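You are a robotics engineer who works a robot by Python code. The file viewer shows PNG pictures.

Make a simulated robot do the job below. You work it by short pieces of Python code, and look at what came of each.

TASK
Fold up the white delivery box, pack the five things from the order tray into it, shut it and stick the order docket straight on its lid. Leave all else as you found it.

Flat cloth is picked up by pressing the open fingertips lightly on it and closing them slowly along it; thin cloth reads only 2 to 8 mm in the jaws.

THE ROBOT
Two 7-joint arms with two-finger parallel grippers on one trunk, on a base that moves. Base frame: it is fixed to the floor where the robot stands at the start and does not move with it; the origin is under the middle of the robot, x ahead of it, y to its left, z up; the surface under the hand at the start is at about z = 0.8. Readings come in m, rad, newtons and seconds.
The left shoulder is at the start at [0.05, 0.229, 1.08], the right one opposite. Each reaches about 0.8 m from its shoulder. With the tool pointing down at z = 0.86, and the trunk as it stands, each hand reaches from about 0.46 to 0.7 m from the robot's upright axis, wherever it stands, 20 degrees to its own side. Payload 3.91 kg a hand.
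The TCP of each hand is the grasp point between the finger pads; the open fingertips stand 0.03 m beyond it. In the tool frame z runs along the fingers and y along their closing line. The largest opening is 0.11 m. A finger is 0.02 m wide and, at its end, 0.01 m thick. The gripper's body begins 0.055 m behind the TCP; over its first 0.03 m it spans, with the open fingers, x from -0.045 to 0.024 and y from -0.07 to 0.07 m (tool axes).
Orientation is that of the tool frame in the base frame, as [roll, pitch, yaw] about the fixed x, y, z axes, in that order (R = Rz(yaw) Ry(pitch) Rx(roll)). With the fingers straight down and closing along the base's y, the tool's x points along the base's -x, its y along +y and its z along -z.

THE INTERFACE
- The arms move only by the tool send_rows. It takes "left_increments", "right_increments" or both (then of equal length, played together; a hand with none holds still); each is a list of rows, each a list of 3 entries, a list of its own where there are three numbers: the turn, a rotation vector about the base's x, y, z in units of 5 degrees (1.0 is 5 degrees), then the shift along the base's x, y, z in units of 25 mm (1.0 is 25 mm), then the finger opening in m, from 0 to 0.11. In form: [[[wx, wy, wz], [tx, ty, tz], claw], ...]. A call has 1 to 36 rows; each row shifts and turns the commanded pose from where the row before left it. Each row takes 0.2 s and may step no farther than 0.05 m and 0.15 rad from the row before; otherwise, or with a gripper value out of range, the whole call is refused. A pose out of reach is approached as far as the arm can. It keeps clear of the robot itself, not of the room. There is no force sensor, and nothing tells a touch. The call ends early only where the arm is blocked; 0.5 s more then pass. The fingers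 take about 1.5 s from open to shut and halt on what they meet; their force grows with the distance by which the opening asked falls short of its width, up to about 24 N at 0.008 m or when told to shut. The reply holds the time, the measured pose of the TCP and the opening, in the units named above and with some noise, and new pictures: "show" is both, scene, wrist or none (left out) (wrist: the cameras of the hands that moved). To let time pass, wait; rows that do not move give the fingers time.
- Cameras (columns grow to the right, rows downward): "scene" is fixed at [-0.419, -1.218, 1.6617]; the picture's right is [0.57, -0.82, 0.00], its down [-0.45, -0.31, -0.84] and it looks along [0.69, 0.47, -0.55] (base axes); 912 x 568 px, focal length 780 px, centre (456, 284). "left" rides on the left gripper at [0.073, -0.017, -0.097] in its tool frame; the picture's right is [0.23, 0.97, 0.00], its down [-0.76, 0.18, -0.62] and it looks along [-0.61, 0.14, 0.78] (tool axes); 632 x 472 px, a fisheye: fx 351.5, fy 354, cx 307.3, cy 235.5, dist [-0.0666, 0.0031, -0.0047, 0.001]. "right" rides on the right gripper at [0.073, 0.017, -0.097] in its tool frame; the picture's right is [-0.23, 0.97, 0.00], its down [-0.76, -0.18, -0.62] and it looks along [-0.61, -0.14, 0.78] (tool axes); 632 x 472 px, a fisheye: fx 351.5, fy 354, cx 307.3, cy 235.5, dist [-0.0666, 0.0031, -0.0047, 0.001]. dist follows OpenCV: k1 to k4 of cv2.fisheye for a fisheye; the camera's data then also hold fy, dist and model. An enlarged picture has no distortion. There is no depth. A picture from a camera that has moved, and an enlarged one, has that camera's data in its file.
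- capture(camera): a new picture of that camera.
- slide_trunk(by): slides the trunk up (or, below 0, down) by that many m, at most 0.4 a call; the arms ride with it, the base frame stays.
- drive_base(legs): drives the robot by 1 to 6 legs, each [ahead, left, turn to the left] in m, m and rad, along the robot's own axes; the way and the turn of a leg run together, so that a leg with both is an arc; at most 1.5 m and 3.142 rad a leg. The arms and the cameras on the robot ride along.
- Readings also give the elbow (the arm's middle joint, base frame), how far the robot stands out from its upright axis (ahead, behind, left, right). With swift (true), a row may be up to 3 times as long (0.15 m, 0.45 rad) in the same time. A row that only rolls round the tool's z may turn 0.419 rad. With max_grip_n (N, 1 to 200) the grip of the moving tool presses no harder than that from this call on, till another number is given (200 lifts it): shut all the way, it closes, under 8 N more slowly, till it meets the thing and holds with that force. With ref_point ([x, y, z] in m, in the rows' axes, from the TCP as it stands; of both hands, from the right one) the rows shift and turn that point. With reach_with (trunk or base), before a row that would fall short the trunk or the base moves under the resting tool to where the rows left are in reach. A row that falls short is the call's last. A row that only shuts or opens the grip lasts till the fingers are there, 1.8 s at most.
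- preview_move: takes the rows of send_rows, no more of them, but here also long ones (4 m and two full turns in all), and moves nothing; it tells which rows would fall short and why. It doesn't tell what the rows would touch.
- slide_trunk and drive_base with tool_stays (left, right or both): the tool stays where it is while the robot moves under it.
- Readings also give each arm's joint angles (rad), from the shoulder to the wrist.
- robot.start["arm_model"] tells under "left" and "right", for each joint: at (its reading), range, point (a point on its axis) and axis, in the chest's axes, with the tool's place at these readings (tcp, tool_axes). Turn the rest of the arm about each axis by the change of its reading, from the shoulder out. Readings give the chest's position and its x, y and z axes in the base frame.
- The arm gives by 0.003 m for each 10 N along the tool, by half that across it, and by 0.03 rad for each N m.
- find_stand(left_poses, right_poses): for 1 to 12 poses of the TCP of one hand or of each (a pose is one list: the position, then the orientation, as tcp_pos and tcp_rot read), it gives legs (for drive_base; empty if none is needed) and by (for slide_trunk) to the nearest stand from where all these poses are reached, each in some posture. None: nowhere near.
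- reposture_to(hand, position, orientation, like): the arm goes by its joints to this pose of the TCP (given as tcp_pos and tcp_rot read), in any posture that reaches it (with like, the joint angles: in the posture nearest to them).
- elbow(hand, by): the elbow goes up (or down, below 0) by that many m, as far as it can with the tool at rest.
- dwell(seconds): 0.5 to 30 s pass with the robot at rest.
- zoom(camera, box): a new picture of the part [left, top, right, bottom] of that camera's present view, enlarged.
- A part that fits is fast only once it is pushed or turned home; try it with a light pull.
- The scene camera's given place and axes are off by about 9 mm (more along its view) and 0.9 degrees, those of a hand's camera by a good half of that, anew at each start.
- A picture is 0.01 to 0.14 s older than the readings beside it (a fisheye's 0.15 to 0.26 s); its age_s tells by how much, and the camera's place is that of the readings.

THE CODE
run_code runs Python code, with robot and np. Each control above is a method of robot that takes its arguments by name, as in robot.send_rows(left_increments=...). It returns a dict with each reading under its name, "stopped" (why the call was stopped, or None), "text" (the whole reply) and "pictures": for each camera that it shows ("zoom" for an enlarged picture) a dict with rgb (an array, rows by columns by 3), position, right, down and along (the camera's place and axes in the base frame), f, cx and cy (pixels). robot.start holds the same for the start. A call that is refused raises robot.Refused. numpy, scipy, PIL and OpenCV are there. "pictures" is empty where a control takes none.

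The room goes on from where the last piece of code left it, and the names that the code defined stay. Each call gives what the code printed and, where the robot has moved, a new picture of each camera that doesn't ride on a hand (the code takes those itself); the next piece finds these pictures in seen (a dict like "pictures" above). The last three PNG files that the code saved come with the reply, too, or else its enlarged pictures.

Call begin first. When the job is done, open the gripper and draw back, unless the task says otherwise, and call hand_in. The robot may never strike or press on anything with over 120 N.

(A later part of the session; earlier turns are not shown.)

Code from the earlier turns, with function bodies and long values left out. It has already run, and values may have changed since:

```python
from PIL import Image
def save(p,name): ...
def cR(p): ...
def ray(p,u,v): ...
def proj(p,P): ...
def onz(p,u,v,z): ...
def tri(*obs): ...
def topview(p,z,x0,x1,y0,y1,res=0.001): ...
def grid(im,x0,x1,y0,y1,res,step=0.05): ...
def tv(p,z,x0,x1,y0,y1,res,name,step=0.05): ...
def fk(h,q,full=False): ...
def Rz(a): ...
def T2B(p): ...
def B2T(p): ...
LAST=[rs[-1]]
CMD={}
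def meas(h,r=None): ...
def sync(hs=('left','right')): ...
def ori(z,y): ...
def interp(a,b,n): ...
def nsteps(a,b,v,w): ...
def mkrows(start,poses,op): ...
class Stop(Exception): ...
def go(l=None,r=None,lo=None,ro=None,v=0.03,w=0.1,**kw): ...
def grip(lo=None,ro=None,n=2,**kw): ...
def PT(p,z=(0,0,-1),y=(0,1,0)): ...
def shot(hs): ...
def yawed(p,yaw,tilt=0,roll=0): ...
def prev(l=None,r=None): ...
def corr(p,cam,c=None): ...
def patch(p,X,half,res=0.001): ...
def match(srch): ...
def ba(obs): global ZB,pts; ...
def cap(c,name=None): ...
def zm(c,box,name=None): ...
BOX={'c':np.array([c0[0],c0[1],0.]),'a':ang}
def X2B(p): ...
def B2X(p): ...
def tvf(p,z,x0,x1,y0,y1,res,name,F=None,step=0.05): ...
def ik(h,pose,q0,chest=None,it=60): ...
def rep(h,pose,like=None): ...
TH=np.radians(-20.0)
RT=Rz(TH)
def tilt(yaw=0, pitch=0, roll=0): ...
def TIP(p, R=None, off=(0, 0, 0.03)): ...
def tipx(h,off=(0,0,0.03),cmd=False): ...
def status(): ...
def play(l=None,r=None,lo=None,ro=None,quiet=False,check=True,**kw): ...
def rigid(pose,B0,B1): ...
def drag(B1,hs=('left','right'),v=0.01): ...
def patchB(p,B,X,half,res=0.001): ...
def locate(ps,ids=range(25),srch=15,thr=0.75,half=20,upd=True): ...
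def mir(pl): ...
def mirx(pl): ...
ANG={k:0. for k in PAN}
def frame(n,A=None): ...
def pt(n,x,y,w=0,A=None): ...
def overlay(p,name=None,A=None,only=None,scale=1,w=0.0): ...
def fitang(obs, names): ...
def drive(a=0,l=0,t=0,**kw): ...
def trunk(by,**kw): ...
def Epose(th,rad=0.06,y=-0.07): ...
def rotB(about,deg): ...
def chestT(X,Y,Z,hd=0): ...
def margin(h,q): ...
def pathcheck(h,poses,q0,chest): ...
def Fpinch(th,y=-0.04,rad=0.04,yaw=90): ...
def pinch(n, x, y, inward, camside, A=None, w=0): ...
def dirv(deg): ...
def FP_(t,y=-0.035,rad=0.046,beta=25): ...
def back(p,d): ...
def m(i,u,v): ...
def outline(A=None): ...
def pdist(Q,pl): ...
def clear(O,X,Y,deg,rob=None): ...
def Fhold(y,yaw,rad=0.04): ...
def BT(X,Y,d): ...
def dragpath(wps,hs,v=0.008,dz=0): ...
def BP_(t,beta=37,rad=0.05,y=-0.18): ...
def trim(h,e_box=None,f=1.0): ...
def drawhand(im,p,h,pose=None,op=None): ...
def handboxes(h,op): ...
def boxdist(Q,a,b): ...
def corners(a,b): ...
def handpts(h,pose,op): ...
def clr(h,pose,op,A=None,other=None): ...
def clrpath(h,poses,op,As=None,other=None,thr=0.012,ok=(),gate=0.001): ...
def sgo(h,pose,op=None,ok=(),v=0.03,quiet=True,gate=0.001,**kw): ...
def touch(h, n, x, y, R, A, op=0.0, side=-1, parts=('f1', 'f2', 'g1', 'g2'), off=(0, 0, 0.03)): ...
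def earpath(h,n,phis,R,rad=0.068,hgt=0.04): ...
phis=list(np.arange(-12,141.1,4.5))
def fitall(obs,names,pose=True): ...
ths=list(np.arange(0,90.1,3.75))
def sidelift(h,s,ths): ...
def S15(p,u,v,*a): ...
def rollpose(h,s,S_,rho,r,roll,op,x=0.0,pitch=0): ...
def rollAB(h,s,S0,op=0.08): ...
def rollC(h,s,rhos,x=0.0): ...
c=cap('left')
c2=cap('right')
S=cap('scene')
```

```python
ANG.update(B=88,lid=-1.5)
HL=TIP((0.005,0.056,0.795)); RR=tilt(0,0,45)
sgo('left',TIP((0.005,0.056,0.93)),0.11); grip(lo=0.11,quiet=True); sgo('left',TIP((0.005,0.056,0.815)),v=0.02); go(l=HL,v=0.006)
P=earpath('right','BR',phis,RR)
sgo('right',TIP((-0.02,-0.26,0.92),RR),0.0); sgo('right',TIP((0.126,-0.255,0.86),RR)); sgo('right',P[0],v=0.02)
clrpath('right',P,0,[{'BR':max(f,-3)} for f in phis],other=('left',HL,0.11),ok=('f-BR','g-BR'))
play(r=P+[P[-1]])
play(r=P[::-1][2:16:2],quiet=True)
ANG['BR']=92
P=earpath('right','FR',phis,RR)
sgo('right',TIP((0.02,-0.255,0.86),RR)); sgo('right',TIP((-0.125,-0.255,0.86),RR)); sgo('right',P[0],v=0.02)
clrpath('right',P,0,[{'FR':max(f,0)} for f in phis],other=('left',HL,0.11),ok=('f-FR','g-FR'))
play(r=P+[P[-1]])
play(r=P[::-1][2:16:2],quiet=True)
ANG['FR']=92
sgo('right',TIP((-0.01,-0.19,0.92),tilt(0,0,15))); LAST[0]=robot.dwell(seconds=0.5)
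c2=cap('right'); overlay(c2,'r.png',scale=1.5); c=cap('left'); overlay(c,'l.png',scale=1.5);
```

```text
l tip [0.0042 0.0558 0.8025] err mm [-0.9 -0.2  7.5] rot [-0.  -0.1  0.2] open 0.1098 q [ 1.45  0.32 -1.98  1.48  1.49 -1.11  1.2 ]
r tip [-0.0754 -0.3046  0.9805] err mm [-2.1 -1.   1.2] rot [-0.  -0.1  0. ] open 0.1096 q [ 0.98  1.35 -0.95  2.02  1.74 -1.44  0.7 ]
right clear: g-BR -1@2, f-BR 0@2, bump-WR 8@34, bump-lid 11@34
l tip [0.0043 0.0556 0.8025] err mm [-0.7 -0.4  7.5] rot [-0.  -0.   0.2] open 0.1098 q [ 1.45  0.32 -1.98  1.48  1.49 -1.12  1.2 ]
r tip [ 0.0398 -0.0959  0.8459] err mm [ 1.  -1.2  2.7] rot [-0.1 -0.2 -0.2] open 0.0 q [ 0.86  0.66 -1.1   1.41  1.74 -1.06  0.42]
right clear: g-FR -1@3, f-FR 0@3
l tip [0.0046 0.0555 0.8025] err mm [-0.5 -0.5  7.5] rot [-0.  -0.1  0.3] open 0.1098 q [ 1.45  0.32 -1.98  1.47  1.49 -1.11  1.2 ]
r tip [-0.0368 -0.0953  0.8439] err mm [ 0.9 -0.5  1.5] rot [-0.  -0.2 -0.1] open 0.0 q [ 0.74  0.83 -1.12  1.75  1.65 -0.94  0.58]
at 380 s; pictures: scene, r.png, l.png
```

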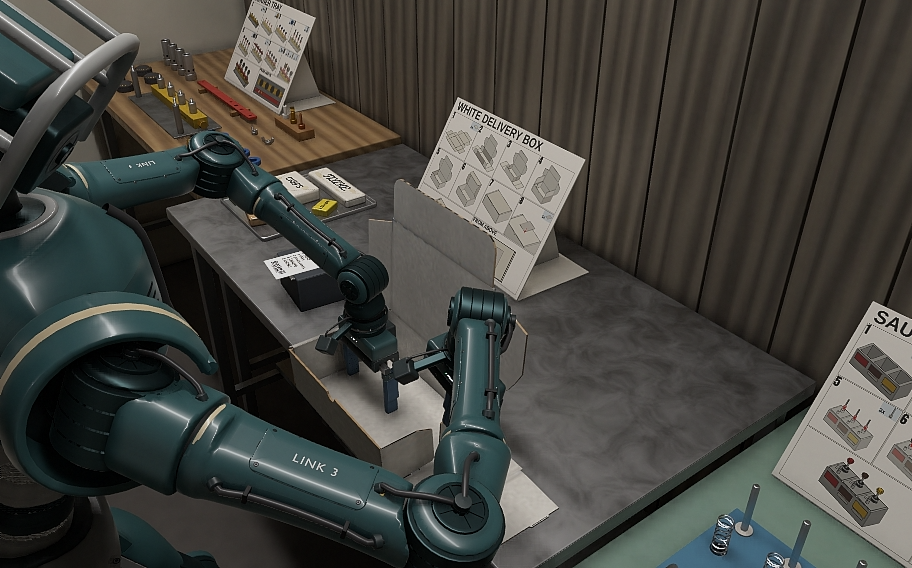

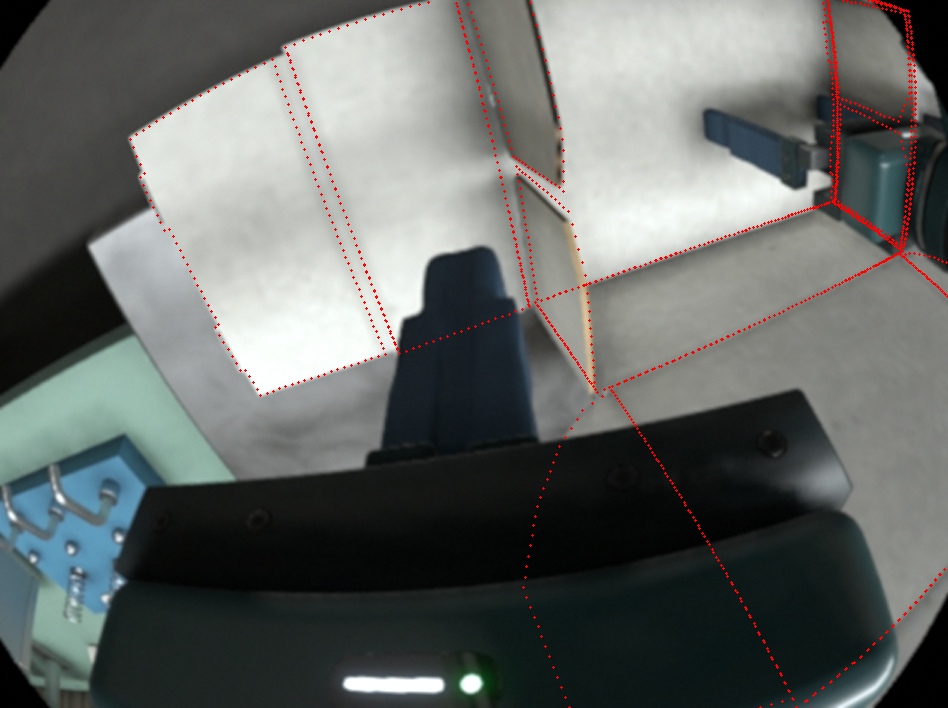

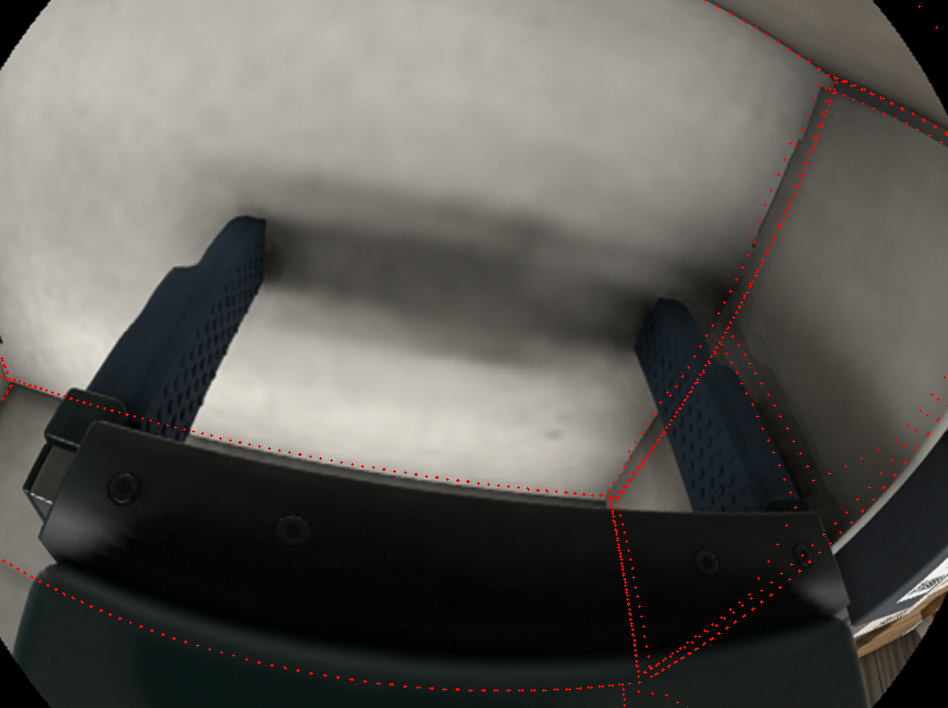

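```python
ANG.update(BR=91,FR=92)
def sidelift2(h,s,ths):
    k_='L' if s>0 else 'R'; out=[]
    for t in ths:
        k=np.clip((t-20)/70,0,1); out.append(touch(h,'I'+k_,-0.06+0.02*k,s*0.255,tilt(0,85-5*k),{'S'+k_:t}))
    return out
P1=sidelift2('right',-1,ths)
p0=(P1[0][0]+[0,0,-0.012],P1[0][1]); pre=back(p0,0.05)
clrpath('right',[pre,p0]+P1,0,[{'SR':t} for t in [0,0]+ths],other=('left',HL,0.11),ok=('f-IR','g-IR','g-TR','f-TR','g-SR'))
go(l=(CMD['left'][0]+[0,0,-0.002],CMD['left'][1]),quiet=True)
sgo('right',TIP((-0.06,-0.25,0.88),tilt(0,20)))
sgo('right',TIP((-0.08,-0.255,0.84),tilt(0,50)))
sgo('right',(pre[0]+[0,0,0.04],pre[1])); sgo('right',pre,v=0.02); sgo('right',p0,v=0.012,quiet=False)
print(prev(r=P1)['text'])
```

```text
right clear: g-IR 0@16, f-IR 2@2, g-TR 6@2, f-TR 11@2
l tip [0.006  0.056  0.8034] err mm [ 0.9 -0.  10.4] rot [-0.  -0.2  0.3] open 0.1098 q [ 1.45  0.32 -1.98  1.47  1.49 -1.11  1.2 ]
r tip [-0.059  -0.2546  0.7757] err mm [1.  0.4 1.2] rot [ 0.3 -0.1 -0.2] open 0.0 q [ 0.31  0.88 -1.57  1.73 -1.27 -1.31  2.26]
every row is in reach
at 389 s; pictures: scene
```

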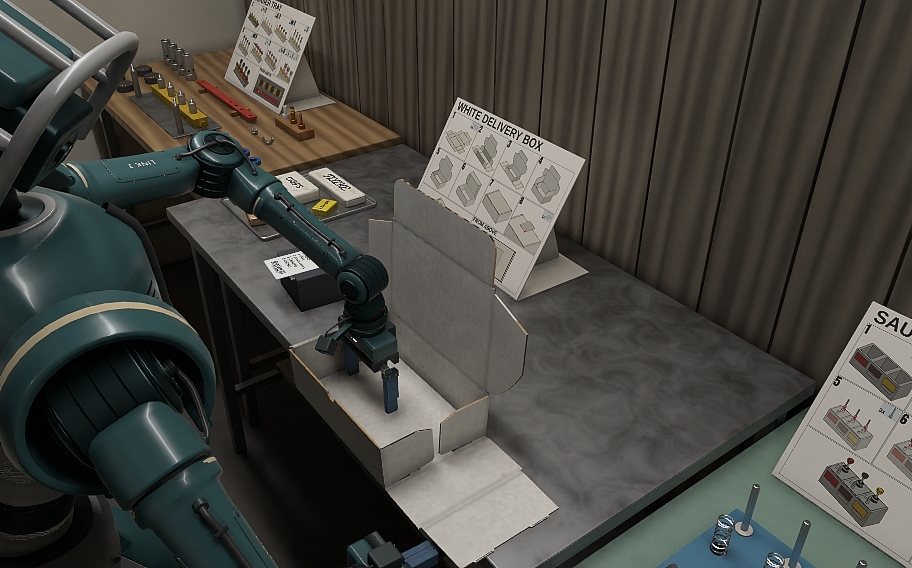

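```python
play(r=P1+[P1[-1]])
a=zm('scene',[280,280,580,560]); overlay(a,'a.png',A={'SR':90})
play(r=P1[::-1][1:15:2],quiet=True)
ANG['SR']=50
go(r=back(CMD['right'],0.06),v=0.02)
go(l=(CMD['left'][0]+[0,0,0.022],CMD['left'][1]),v=0.008,quiet=True)
b=zm('scene',[280,280,580,560]); overlay(b,'b.png'); c=cap('left'); overlay(c,'l.png',scale=1.5);
```

```text
l tip [0.0075 0.0522 0.8022] err mm [ 2.2 -3.8  9.2] rot [ 0.  -0.5  1. ] open 0.1096 q [ 1.45  0.31 -1.98  1.47  1.48 -1.11  1.22]
r tip [-0.0417 -0.16    0.9136] err mm [-1.7  0.   0.6] rot [-0.1 -0.   0. ] open 0.0 q [ 0.46  0.82 -1.48  2.25 -0.87 -1.43  1.64]
l tip [0.0072 0.0522 0.8022] err mm [ 2.  -3.7  9.2] rot [-0.  -0.5  0.9] open 0.1096 q [ 1.45  0.31 -1.98  1.47  1.48 -1.11  1.22]
r tip [-0.113  -0.2419  0.8651] err mm [0.5 0.3 0.2] rot [0.1 0.  0.1] open 0.0 q [ 0.28  1.07 -1.6   2.17 -1.24 -1.42  2.01]
at 399 s; pictures: scene, a.png, b.png, l.png
```

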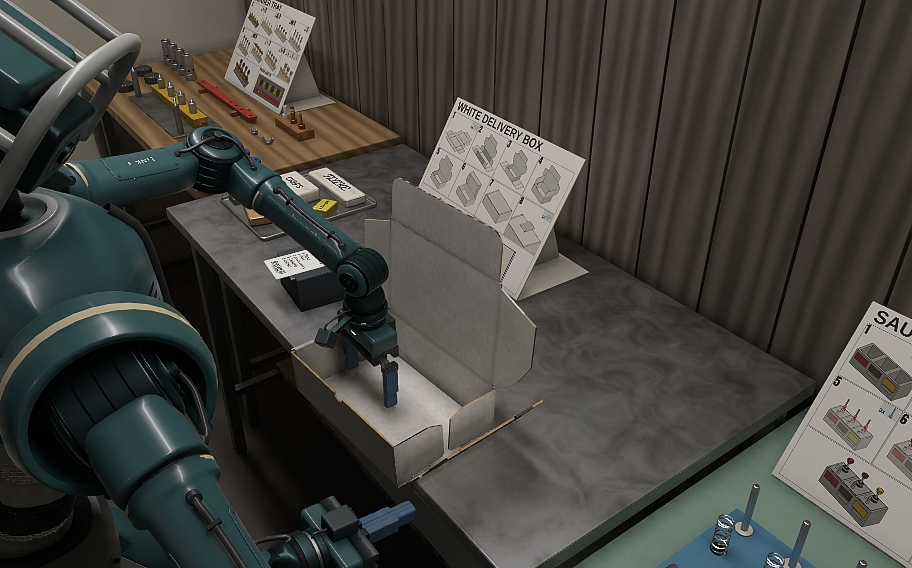

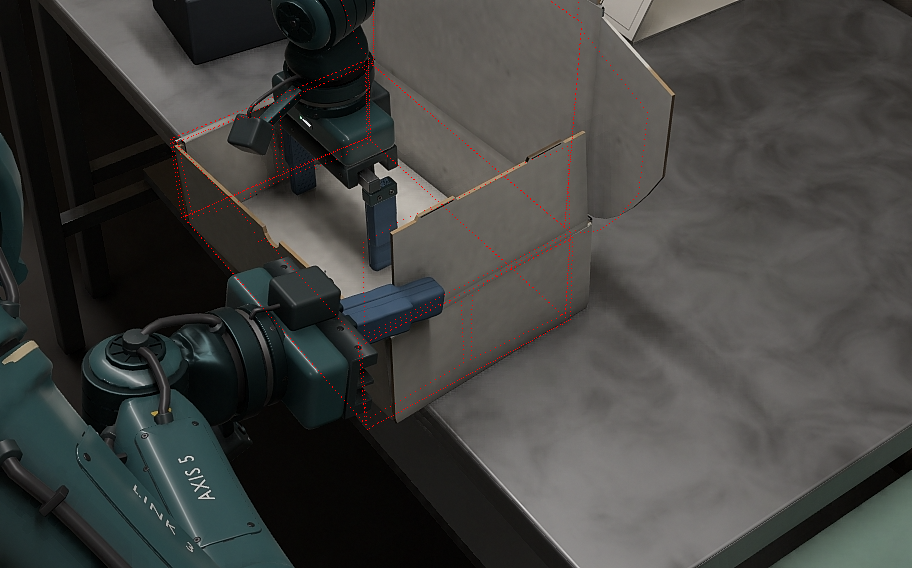

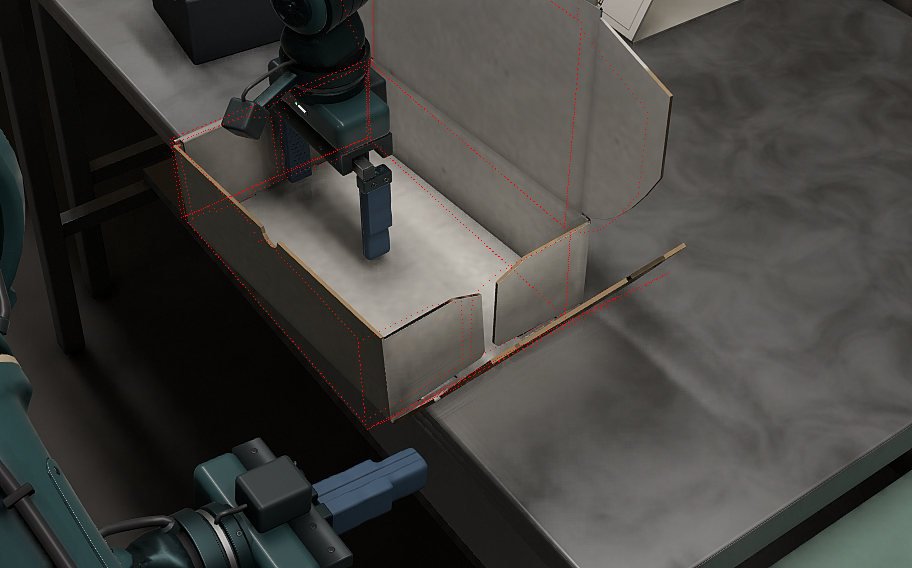

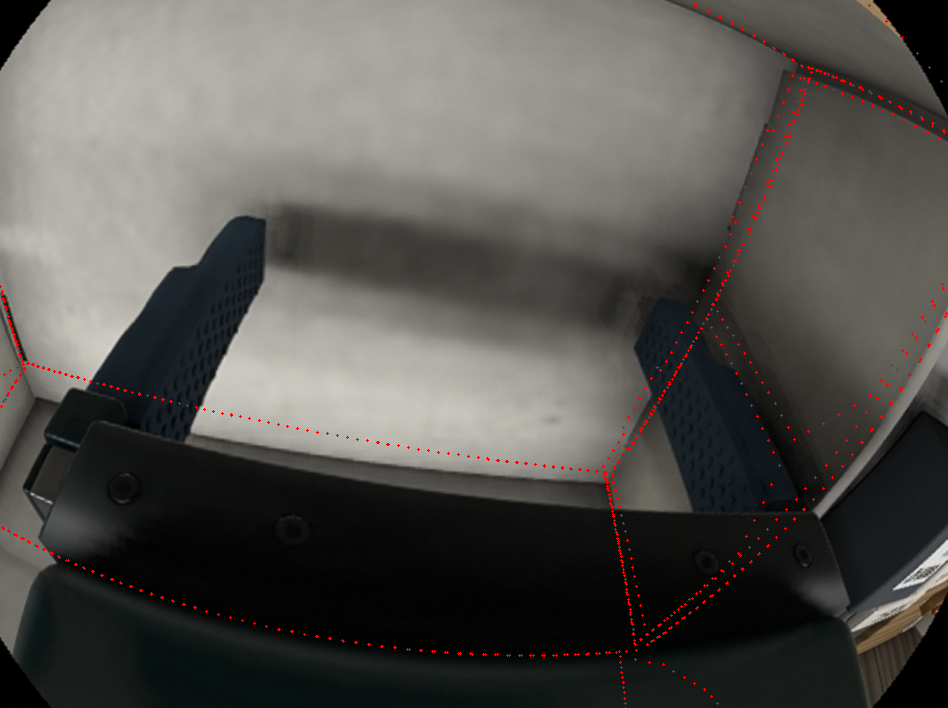

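```python
fitall([(b,175,145,'F',-0.175,0.1405),(b,383,337,'F',-0.175,-0.1405),(b,481,294,'FR',-0.156,-0.227),(b,495,282,'BR',0.156,-0.227),(b,588,221,'B',0.174,-0.1405),(b,684,245,'IR',0.0853,-0.314),(b,671,96,'WR',0.32,-0.2055),(b,270,247,'F',-0.165,0),
 S15(c,784,71,'base',-0.0853,0.1345,0.0015),S15(c,606,483,'base',0.089,0.1345,0.0015)],['SR','FR','BR','lid'])
overlay(b,'b.png')
sgo('right',TIP((-0.115,-0.31,0.85),tilt(0,45)))
sgo('right',TIP((-0.04,-0.31,0.92),tilt(0,10,20)))
sgo('right',TIP((-0.04,-0.28,0.98),tilt(0,0,25)))
LAST[0]=robot.dwell(seconds=0.5)
c2=cap('right'); overlay(c2,'r.png',scale=1.5);
```

```text
shift [ 8.8 -0.3  3.2] {'SR': 52.5, 'FR': 90.6, 'BR': 88.4, 'lid': -3.8} res [ 0.6 -4.2  0.4 -3.7  0.7 -0.9 -1.2  6.8 -3.7 -0.3 -1.6  0.6 -0.4 -1.4  2.7 -7.2 -5.2 -0.9 -0.8 -5.9]
at 406 s; pictures: scene, b.png, r.png
```

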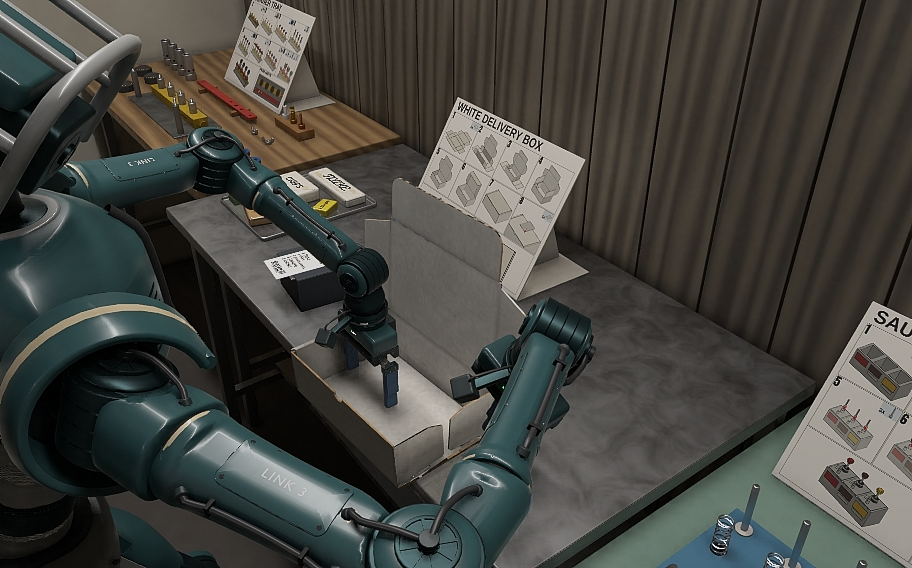

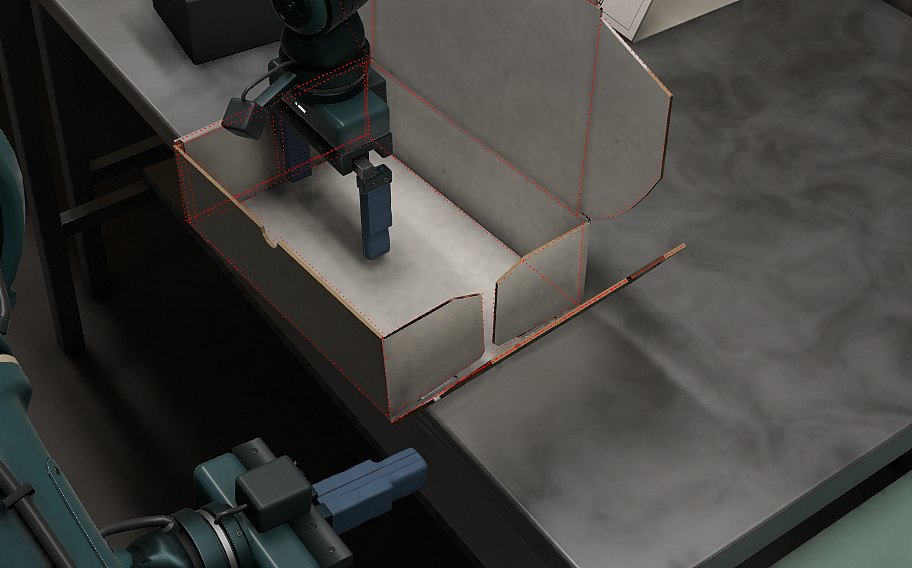

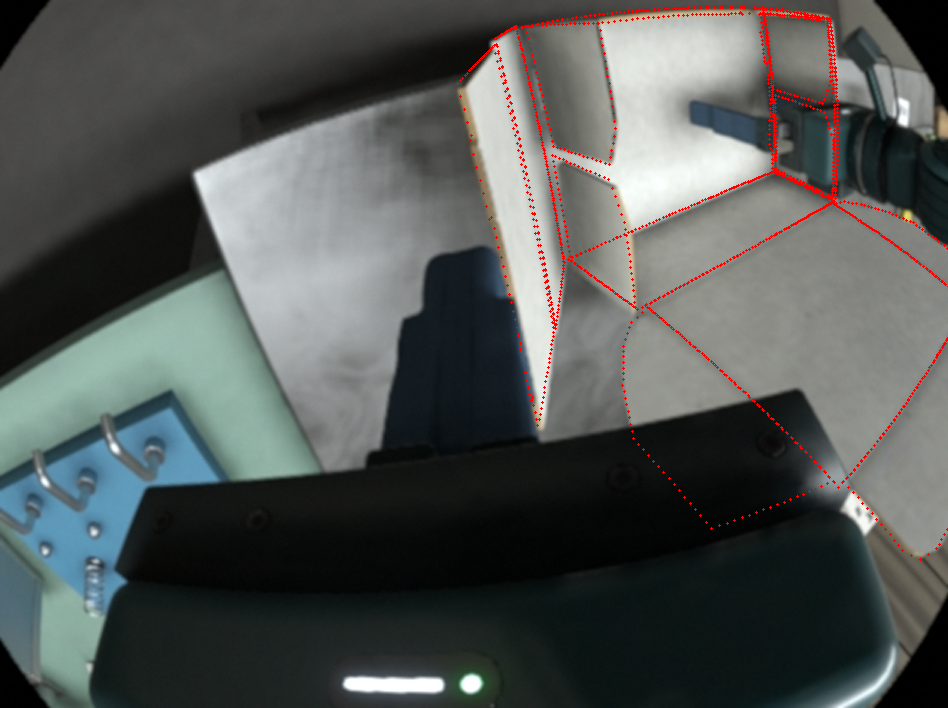

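```python
ANG.update(BR=90)
HL=TIP((0.0,0.054,0.793))
PA,AA=rollAB('right',-1,52)
clrpath('right',PA,0.08,AA,other=('left',HL,0.11),ok=('f-IR','g-IR'))
go(l=TIP((0.0,0.054,0.812)),quiet=True); go(l=HL,v=0.006,quiet=True)
sgo('right',back(PA[0],0.10),0.0); grip(ro=0.08,quiet=True)
sgo('right',PA[0],v=0.015,ok=('g-IR',))
play(r=PA[1:]+[PA[-1]])
b=zm('scene',[280,280,580,560]); overlay(b,'b.png',A=AA[-1]); c2=cap('right'); overlay(c2,'r.png',scale=1.5,A=AA[-1]);
```

```text
right clear: g-IR -6@0, f-IR -1@0
l tip [-0.0002  0.0535  0.8025] err mm [-0.2 -0.5  9.5] rot [-0.  -0.1  0.1] open 0.1103 q [ 1.45  0.31 -1.98  1.46  1.5  -1.12  1.25]
r tip [ 0.0006 -0.1225  0.887 ] err mm [0.4 0.2 3.7] rot [-0.2 -0.3 -0.2] open 0.0801 q [ 1.25  0.62 -1.44  1.64  1.4  -1.39  0.94]
at 419 s; pictures: scene, b.png, r.png
```

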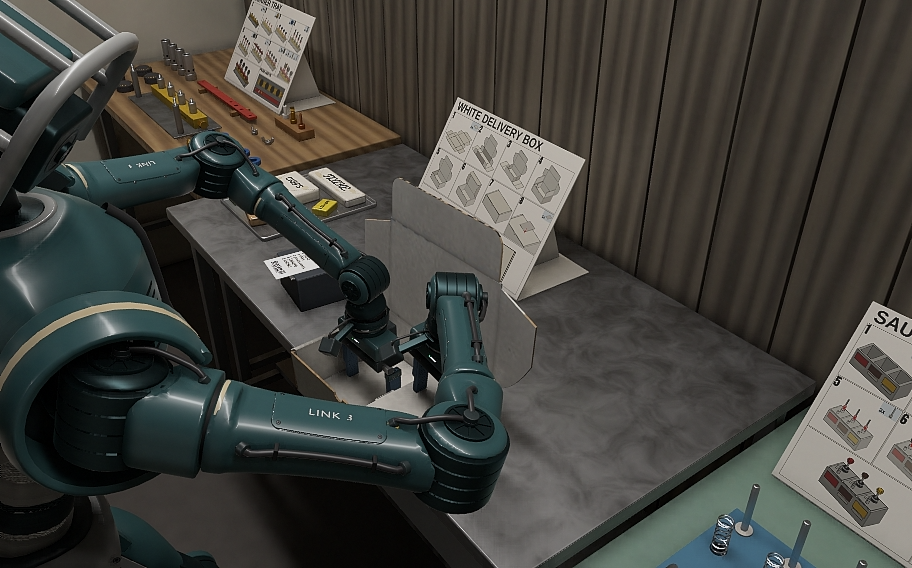

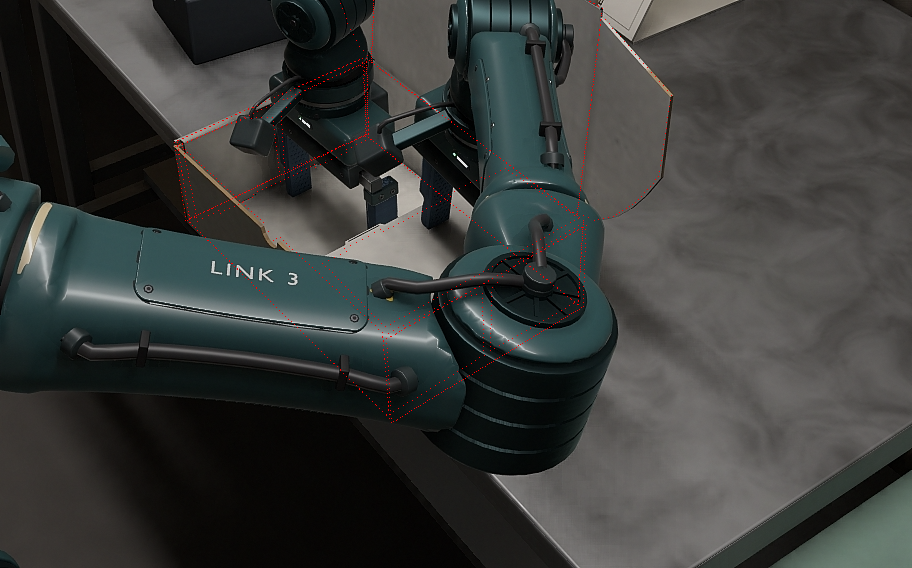

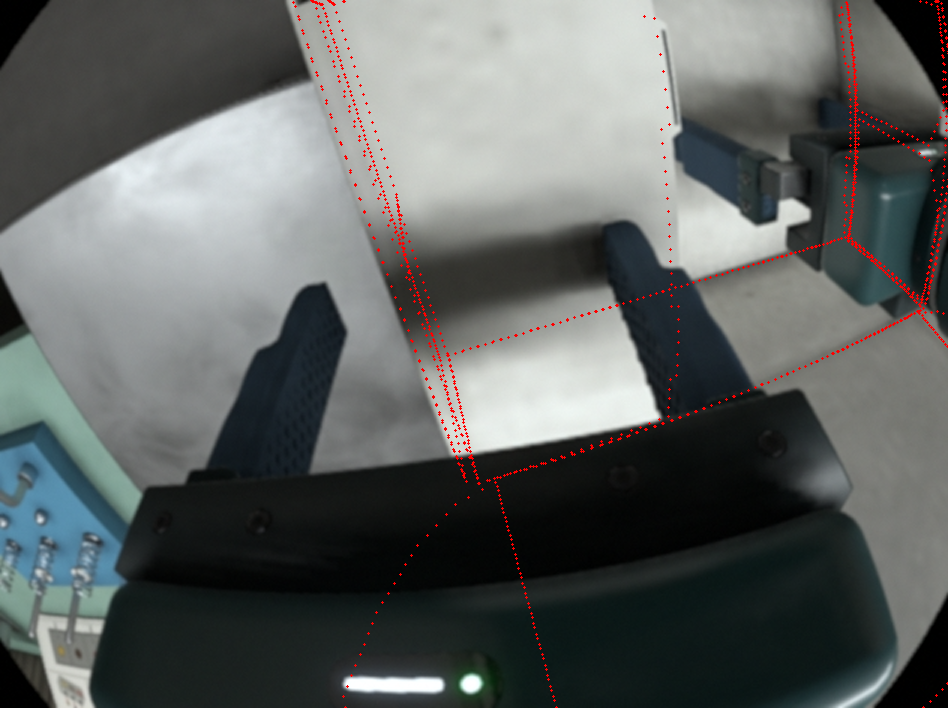

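```python
def rollC(h,s,rhos,x=0.0):
    P=[];O_=[];A_=[]
    for rho in rhos:
        k='L' if s>0 else 'R'; A={'S'+k:90,'T'+k:rho/2,'I'+k:rho/2}
        roll=10*np.clip((125-rho)/35,0,1); r=np.interp(rho,[90,100,130,158],[0.055,0.054,0.064,0.075]); yo=np.interp(rho,[90,112,180],[0.162,0.148,0.146])
        C=pt('I'+k,x,s*(0.233+r),-0.0015,A); op=(yo-abs(C[1]))/np.cos(np.radians(roll))
        P.append(TIP(C,tilt(0,0,-s*roll),(0,-s*op/2,0.03))); O_.append(op); A_.append(A)
    return P,O_,A_
trim('right',(0,0,1.5))
PC,OC,AC=rollC('right',-1,np.arange(94,158.1,3.2))
print(np.round(OC,3))
clrpath('right',PC,OC,AC,other=('left',HL,0.11),ok=('f-IR','f-SR','g-SR','g-TR','f-TR','g-IR'))
play(r=PC+[PC[-1]],ro=OC+[OC[-1]])
c2=cap('right'); overlay(c2,'r0.png',scale=1.5,A=AC[-1])
z0=tipx('right',cmd=True)[2]; ops=np.linspace(OC[-1],0.010,8)[1:]
play(r=[TIP((0,-(0.1465-o/2),z0)) for o in ops],ro=list(ops)); grip(ro=0,n=4)
c2=cap('right','r.png')
```

```text
[0.077 0.074 0.072 0.07  0.068 0.066 0.065 0.065 0.064 0.063 0.062 0.061 0.06  0.058 0.056 0.054 0.052 0.049 0.046 0.043 0.04 ]
right clear: f-IR 0@2, g-TR 2@20, g-SR 2@20, f-SR 2@20, f-TR 4@8, g-BR 6@20, f-BR 6@20, f-FR 7@20, g-FR 7@20, g-IR 9@20
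l tip [-0.0001  0.0535  0.8025] err mm [-0.1 -0.5  9.5] rot [-0.  -0.1  0.1] open 0.1103 q [ 1.45  0.31 -1.98  1.46  1.5  -1.11  1.25]
r tip [ 0.0029 -0.1265  0.8172] err mm [2.8 0.3 1.2] rot [-0.3 -0.2 -0. ] open 0.0403 q [ 1.2   0.5  -1.57  1.51  1.25 -1.38  0.99]
l tip [0.0011 0.0523 0.8031] err mm [ 1.  -1.7 10.1] rot [-0.  -0.1 -0. ] open 0.1103 q [ 1.45  0.3  -1.98  1.46  1.5  -1.11  1.25]
r tip [ 0.0026 -0.1366  0.8173] err mm [2.3 4.1 1.3] rot [ 1.4 -0.5 -0.1] open 0.0226 q [ 1.19  0.54 -1.56  1.53  1.26 -1.36  0.96]
l tip [0.0011 0.0523 0.8031] err mm [ 1.  -1.7 10.1] rot [-0.  -0.1 -0. ] open 0.1103 q [ 1.45  0.3  -1.98  1.46  1.5  -1.11  1.25]
r tip [ 0.0022 -0.1395  0.8172] err mm [2.  1.3 1.2] rot [ 1.2 -0.3 -0.1] open 0.0181 q [ 1.19  0.55 -1.56  1.53  1.26 -1.36  0.96]
at 427 s; pictures: scene, r0.png, r.png
```

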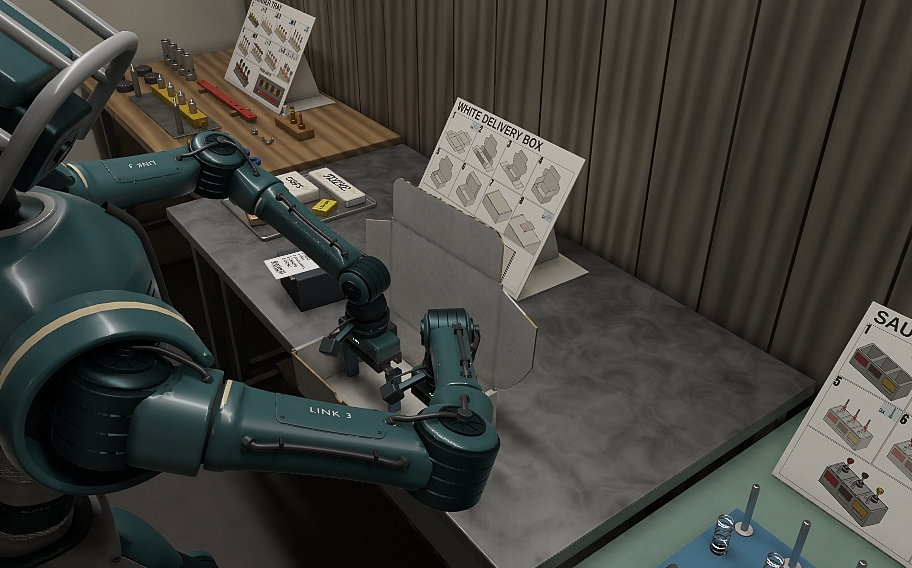

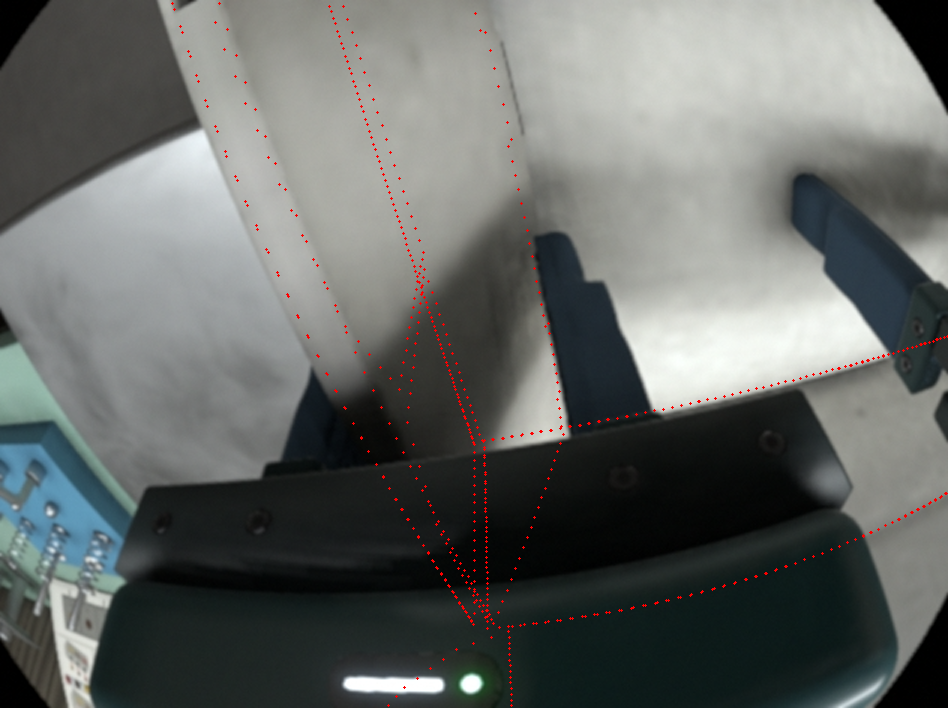

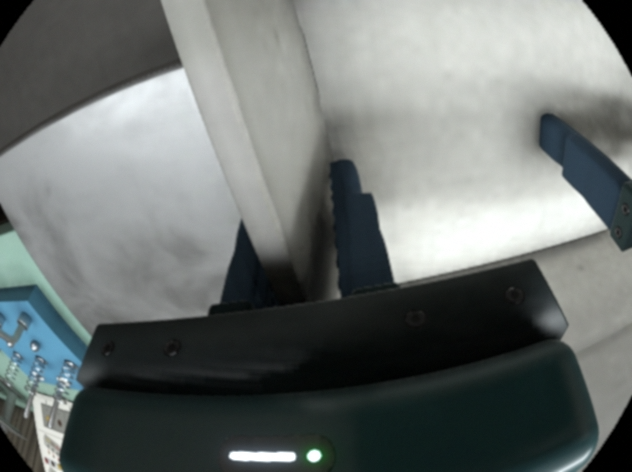

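```python
LAST[0]=robot.dwell(seconds=2); status()
if LAST[0]['right_opening']>0.0112:
    grip(ro=0.034,quiet=True)
    go(r=TIP((0,-0.1365,0.810)),v=0.004)
    grip(ro=0,n=4)
c2=cap('right','r.png')
```

```text
l tip [0.0011 0.0522 0.8031] err mm [ 1.1 -1.8 10.1] rot [-0.  -0.1 -0. ] open 0.1103 q [ 1.45  0.3  -1.98  1.46  1.5  -1.11  1.25]
r tip [ 0.0022 -0.14    0.8172] err mm [2.  0.9 1.2] rot [ 1.1 -0.3 -0.1] open 0.0173 q [ 1.19  0.55 -1.56  1.53  1.26 -1.36  0.96]
l tip [0.0011 0.0522 0.8031] err mm [ 1.1 -1.8 10.1] rot [-0.  -0.1 -0. ] open 0.1103 q [ 1.45  0.31 -1.98  1.46  1.5  -1.11  1.25]
r tip [-0.0006 -0.1352  0.8076] err mm [-0.7  1.3 -2.4] rot [ 0.  -0.1  0.1] open 0.0345 q [ 1.18  0.52 -1.57  1.52  1.24 -1.37  0.97]
l tip [0.0013 0.0528 0.8031] err mm [ 1.3 -1.2 10.1] rot [-0.  -0.1 -0. ] open 0.1102 q [ 1.45  0.31 -1.98  1.46  1.5  -1.11  1.25]
r tip [ 0.0016 -0.1426  0.8106] err mm [ 1.6 -6.1  0.6] rot [-0.  -0.1 -0.3] open 0.0098 q [ 1.18  0.53 -1.57  1.52  1.24 -1.37  0.96]
at 433 s; pictures: scene, r.png
```

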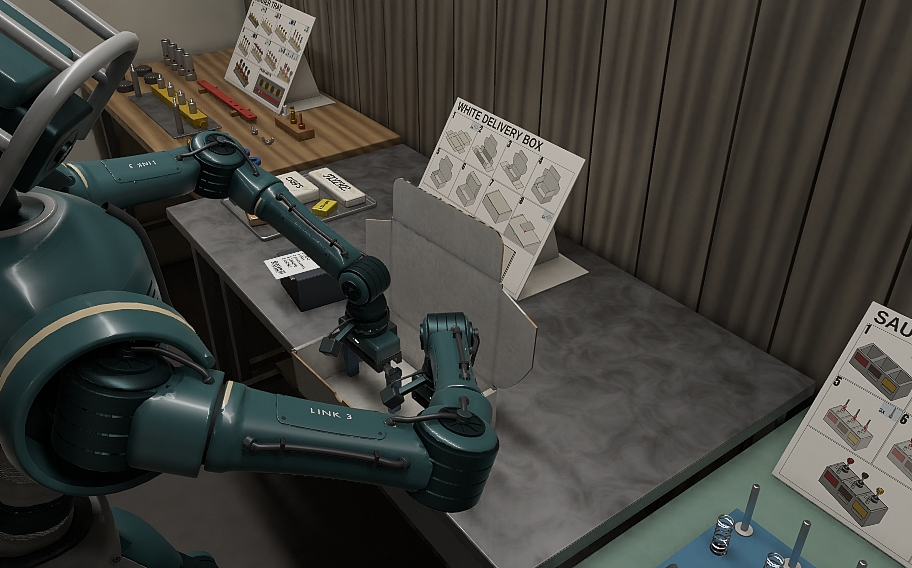

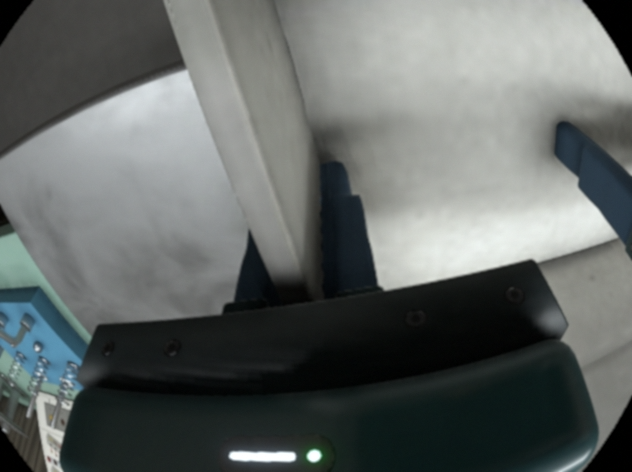

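```python
go(r=TIP((0,-0.141,0.806)),v=0.003)
grip(ro=0.05,quiet=True)
ANG.update(SR=90,TR=90,IR=90,FR=90,BR=90,B=89,F=89,lid=-3)
go(r=TIP((0,-0.141,0.92)),v=0.02,quiet=True)
go(l=(CMD['left'][0]+[0,0,0.025],CMD['left'][1]),v=0.008,quiet=True)
sgo('right',TIP((-0.08,-0.33,0.98),tilt(0,0,20)))
sgo('left',TIP((-0.005,0.05,0.92)))
sgo('left',TIP((-0.01,-0.03,0.91),tilt(0,0,-35)))
LAST[0]=robot.dwell(seconds=1)
c=cap('left','l.png'); overlay(c,'l2.png',scale=1.5); c2=cap('right'); overlay(c2,'r.png',scale=1.5);
```

```text
l tip [0.0014 0.0528 0.8031] err mm [ 1.3 -1.2 10.1] rot [-0.  -0.1 -0. ] open 0.1102 q [ 1.45  0.31 -1.98  1.46  1.49 -1.11  1.25]
r tip [ 0.0017 -0.1431  0.8106] err mm [ 1.6 -2.   4.6] rot [-0.3 -0.2 -0.1] open 0.0088 q [ 1.18  0.53 -1.57  1.52  1.24 -1.37  0.96]
at 444 s; pictures: scene, l.png, l2.png, r.png
```

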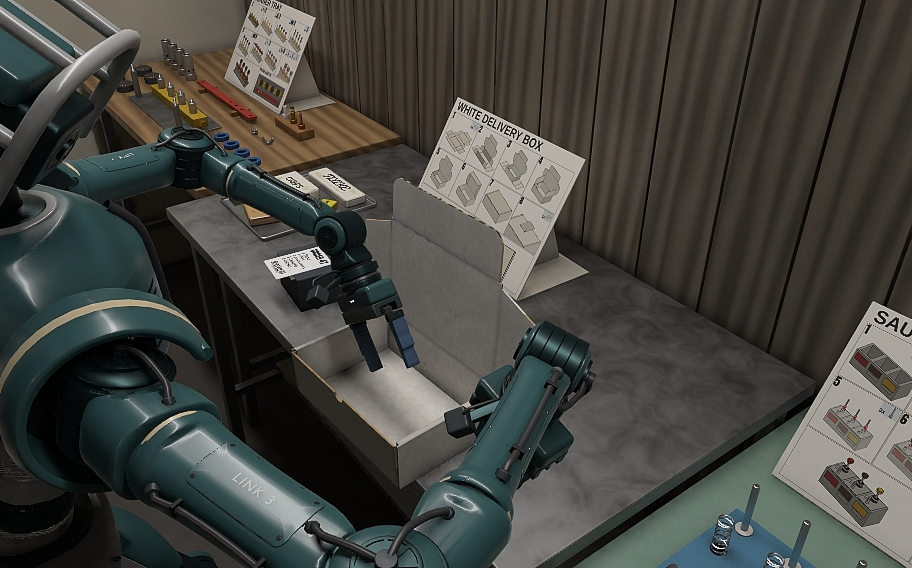

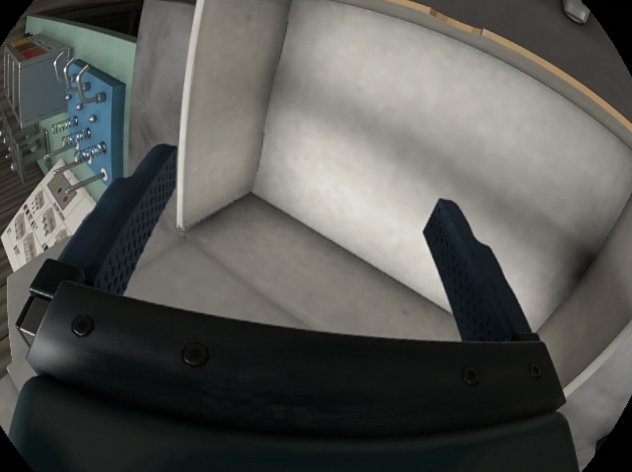

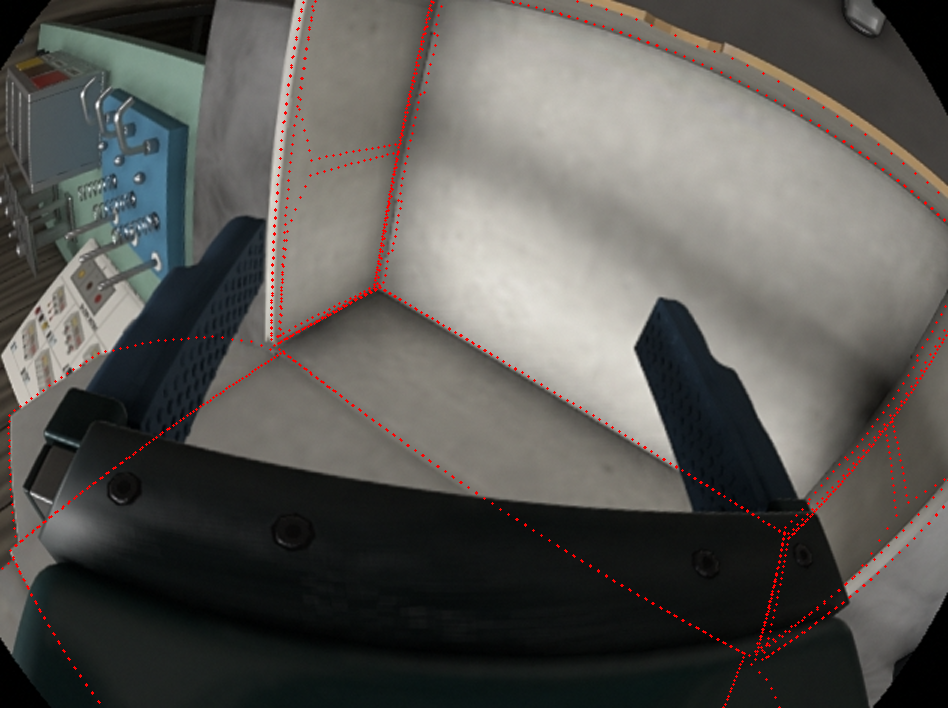

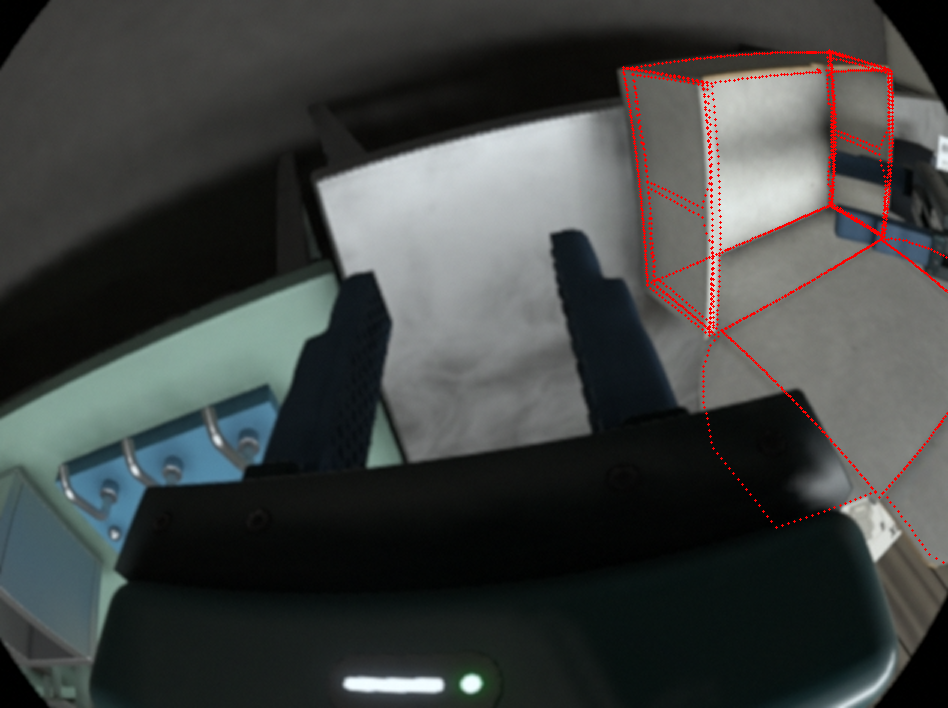

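```python
sgo('left',TIP((-0.01,0.141,0.93)),0.05); sgo('left',TIP((-0.01,0.141,0.835)),v=0.015); grip(lo=0,quiet=True)
dragpath([(0.565,-0.45,0)],('left',))
grip(lo=0.05,quiet=True); go(l=TIP((-0.01,0.141,0.93)),v=0.02,quiet=True)
def PTt(p,R=None,off=(0,0,0.03)):
    R=RT@(tilt() if R is None else R); return T2B(p)-R@np.array(off,float),R
sgo('left',PTt((0.46,-0.25,1.02)),0.11); sgo('right',PTt((0.38,-0.75,1.02)),0.11)
S=cap('scene'); overlay(S,'s.png')
drive(0.0,0.65); drive(0.09,0)
go(l=PTt((0.62,0.33,1.0),tilt(0,0)),quiet=True); LAST[0]=robot.dwell(seconds=0.5)
TV=[cap('left','l.png')]
```

```text
l tip [-0.0098  0.141   0.8354] err mm [0.4 0.  0.4] rot [-0.   0.3  0. ] open 0.0089 q [ 1.49  0.46 -1.93  1.37  1.59 -1.17  0.91]
r tip [-0.1153 -0.3262  0.9801] err mm [2.1 0.8 0.1] rot [-0.1 -0.1 -0.2] open 0.05 q [ 1.29  1.33 -1.29  1.85  1.82 -1.44  0.44]
robot T [0.0363 0.1865 0.    ] 0.4
robot T [0.1212 0.1892 0.    ] 0.6
at 466 s; pictures: scene, s.png, l.png
```

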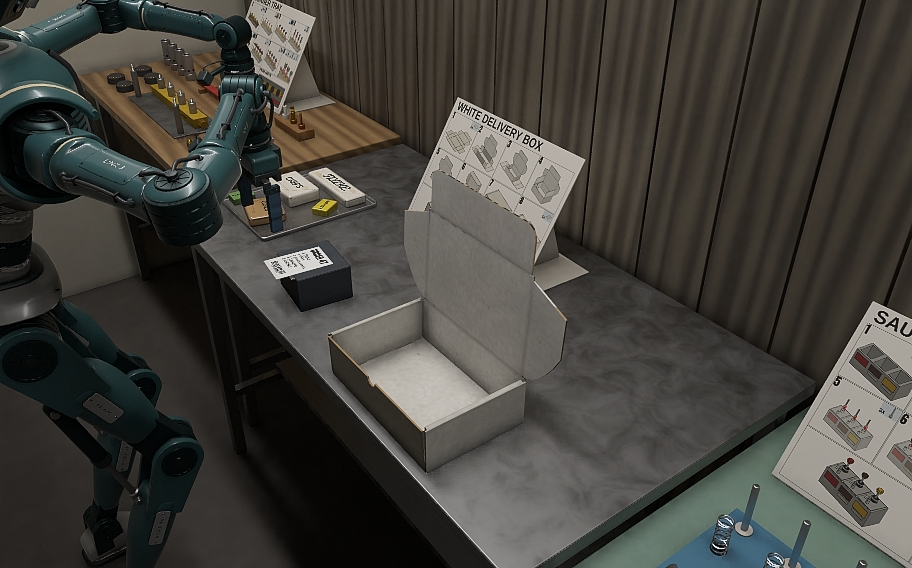

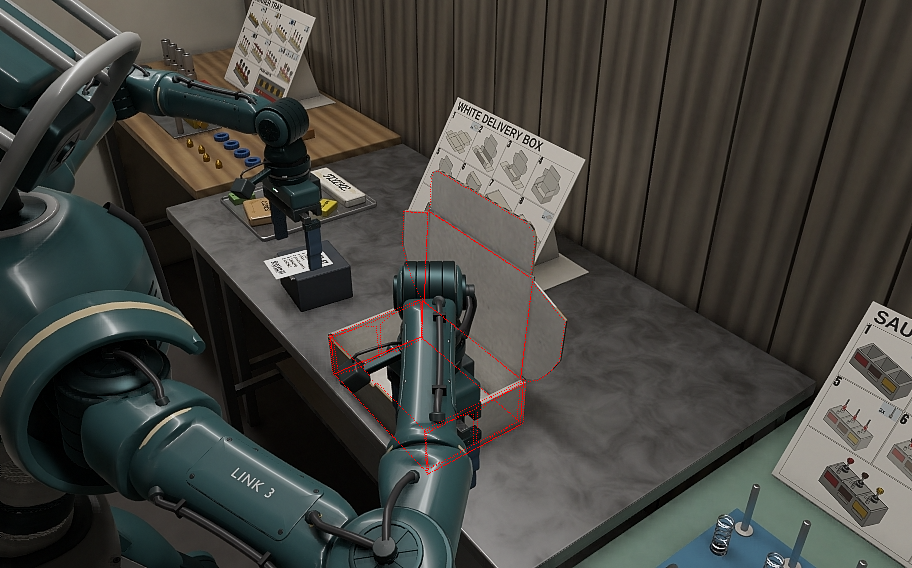

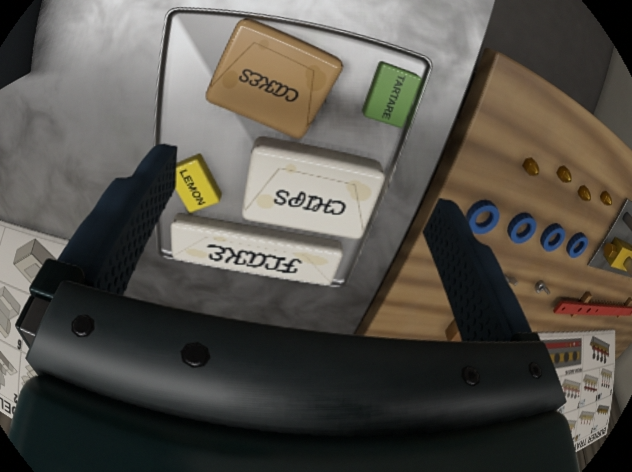

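```python
go(r=PTt((0.42,-0.20,1.02)),l=PTt((0.70,0.33,0.96),tilt(0,5)),quiet=True); LAST[0]=robot.dwell(seconds=0.5)
TV.append(cap('left'))
go(l=PTt((0.55,0.40,1.02),tilt(0,5)),quiet=True); LAST[0]=robot.dwell(seconds=0.5)
TV.append(cap('left'))
go(r=PTt((0.36,-0.28,0.93),tilt(0,0)),quiet=True)
ZT=zm('scene',[215,155,385,250],'z.png')
ims=[tvf(p,0.83,0.55,0.93,0.16,0.50,0.0006,None,F=T2B) for p in TV[:2]]
Image.fromarray(np.hstack(ims)).save('m.png')
_=tvf(ZT,0.83,0.55,0.93,0.16,0.50,0.0006,'m2.png',F=T2B)
```

```text
at 471 s; pictures: scene, z.png, m.png, m2.png
```

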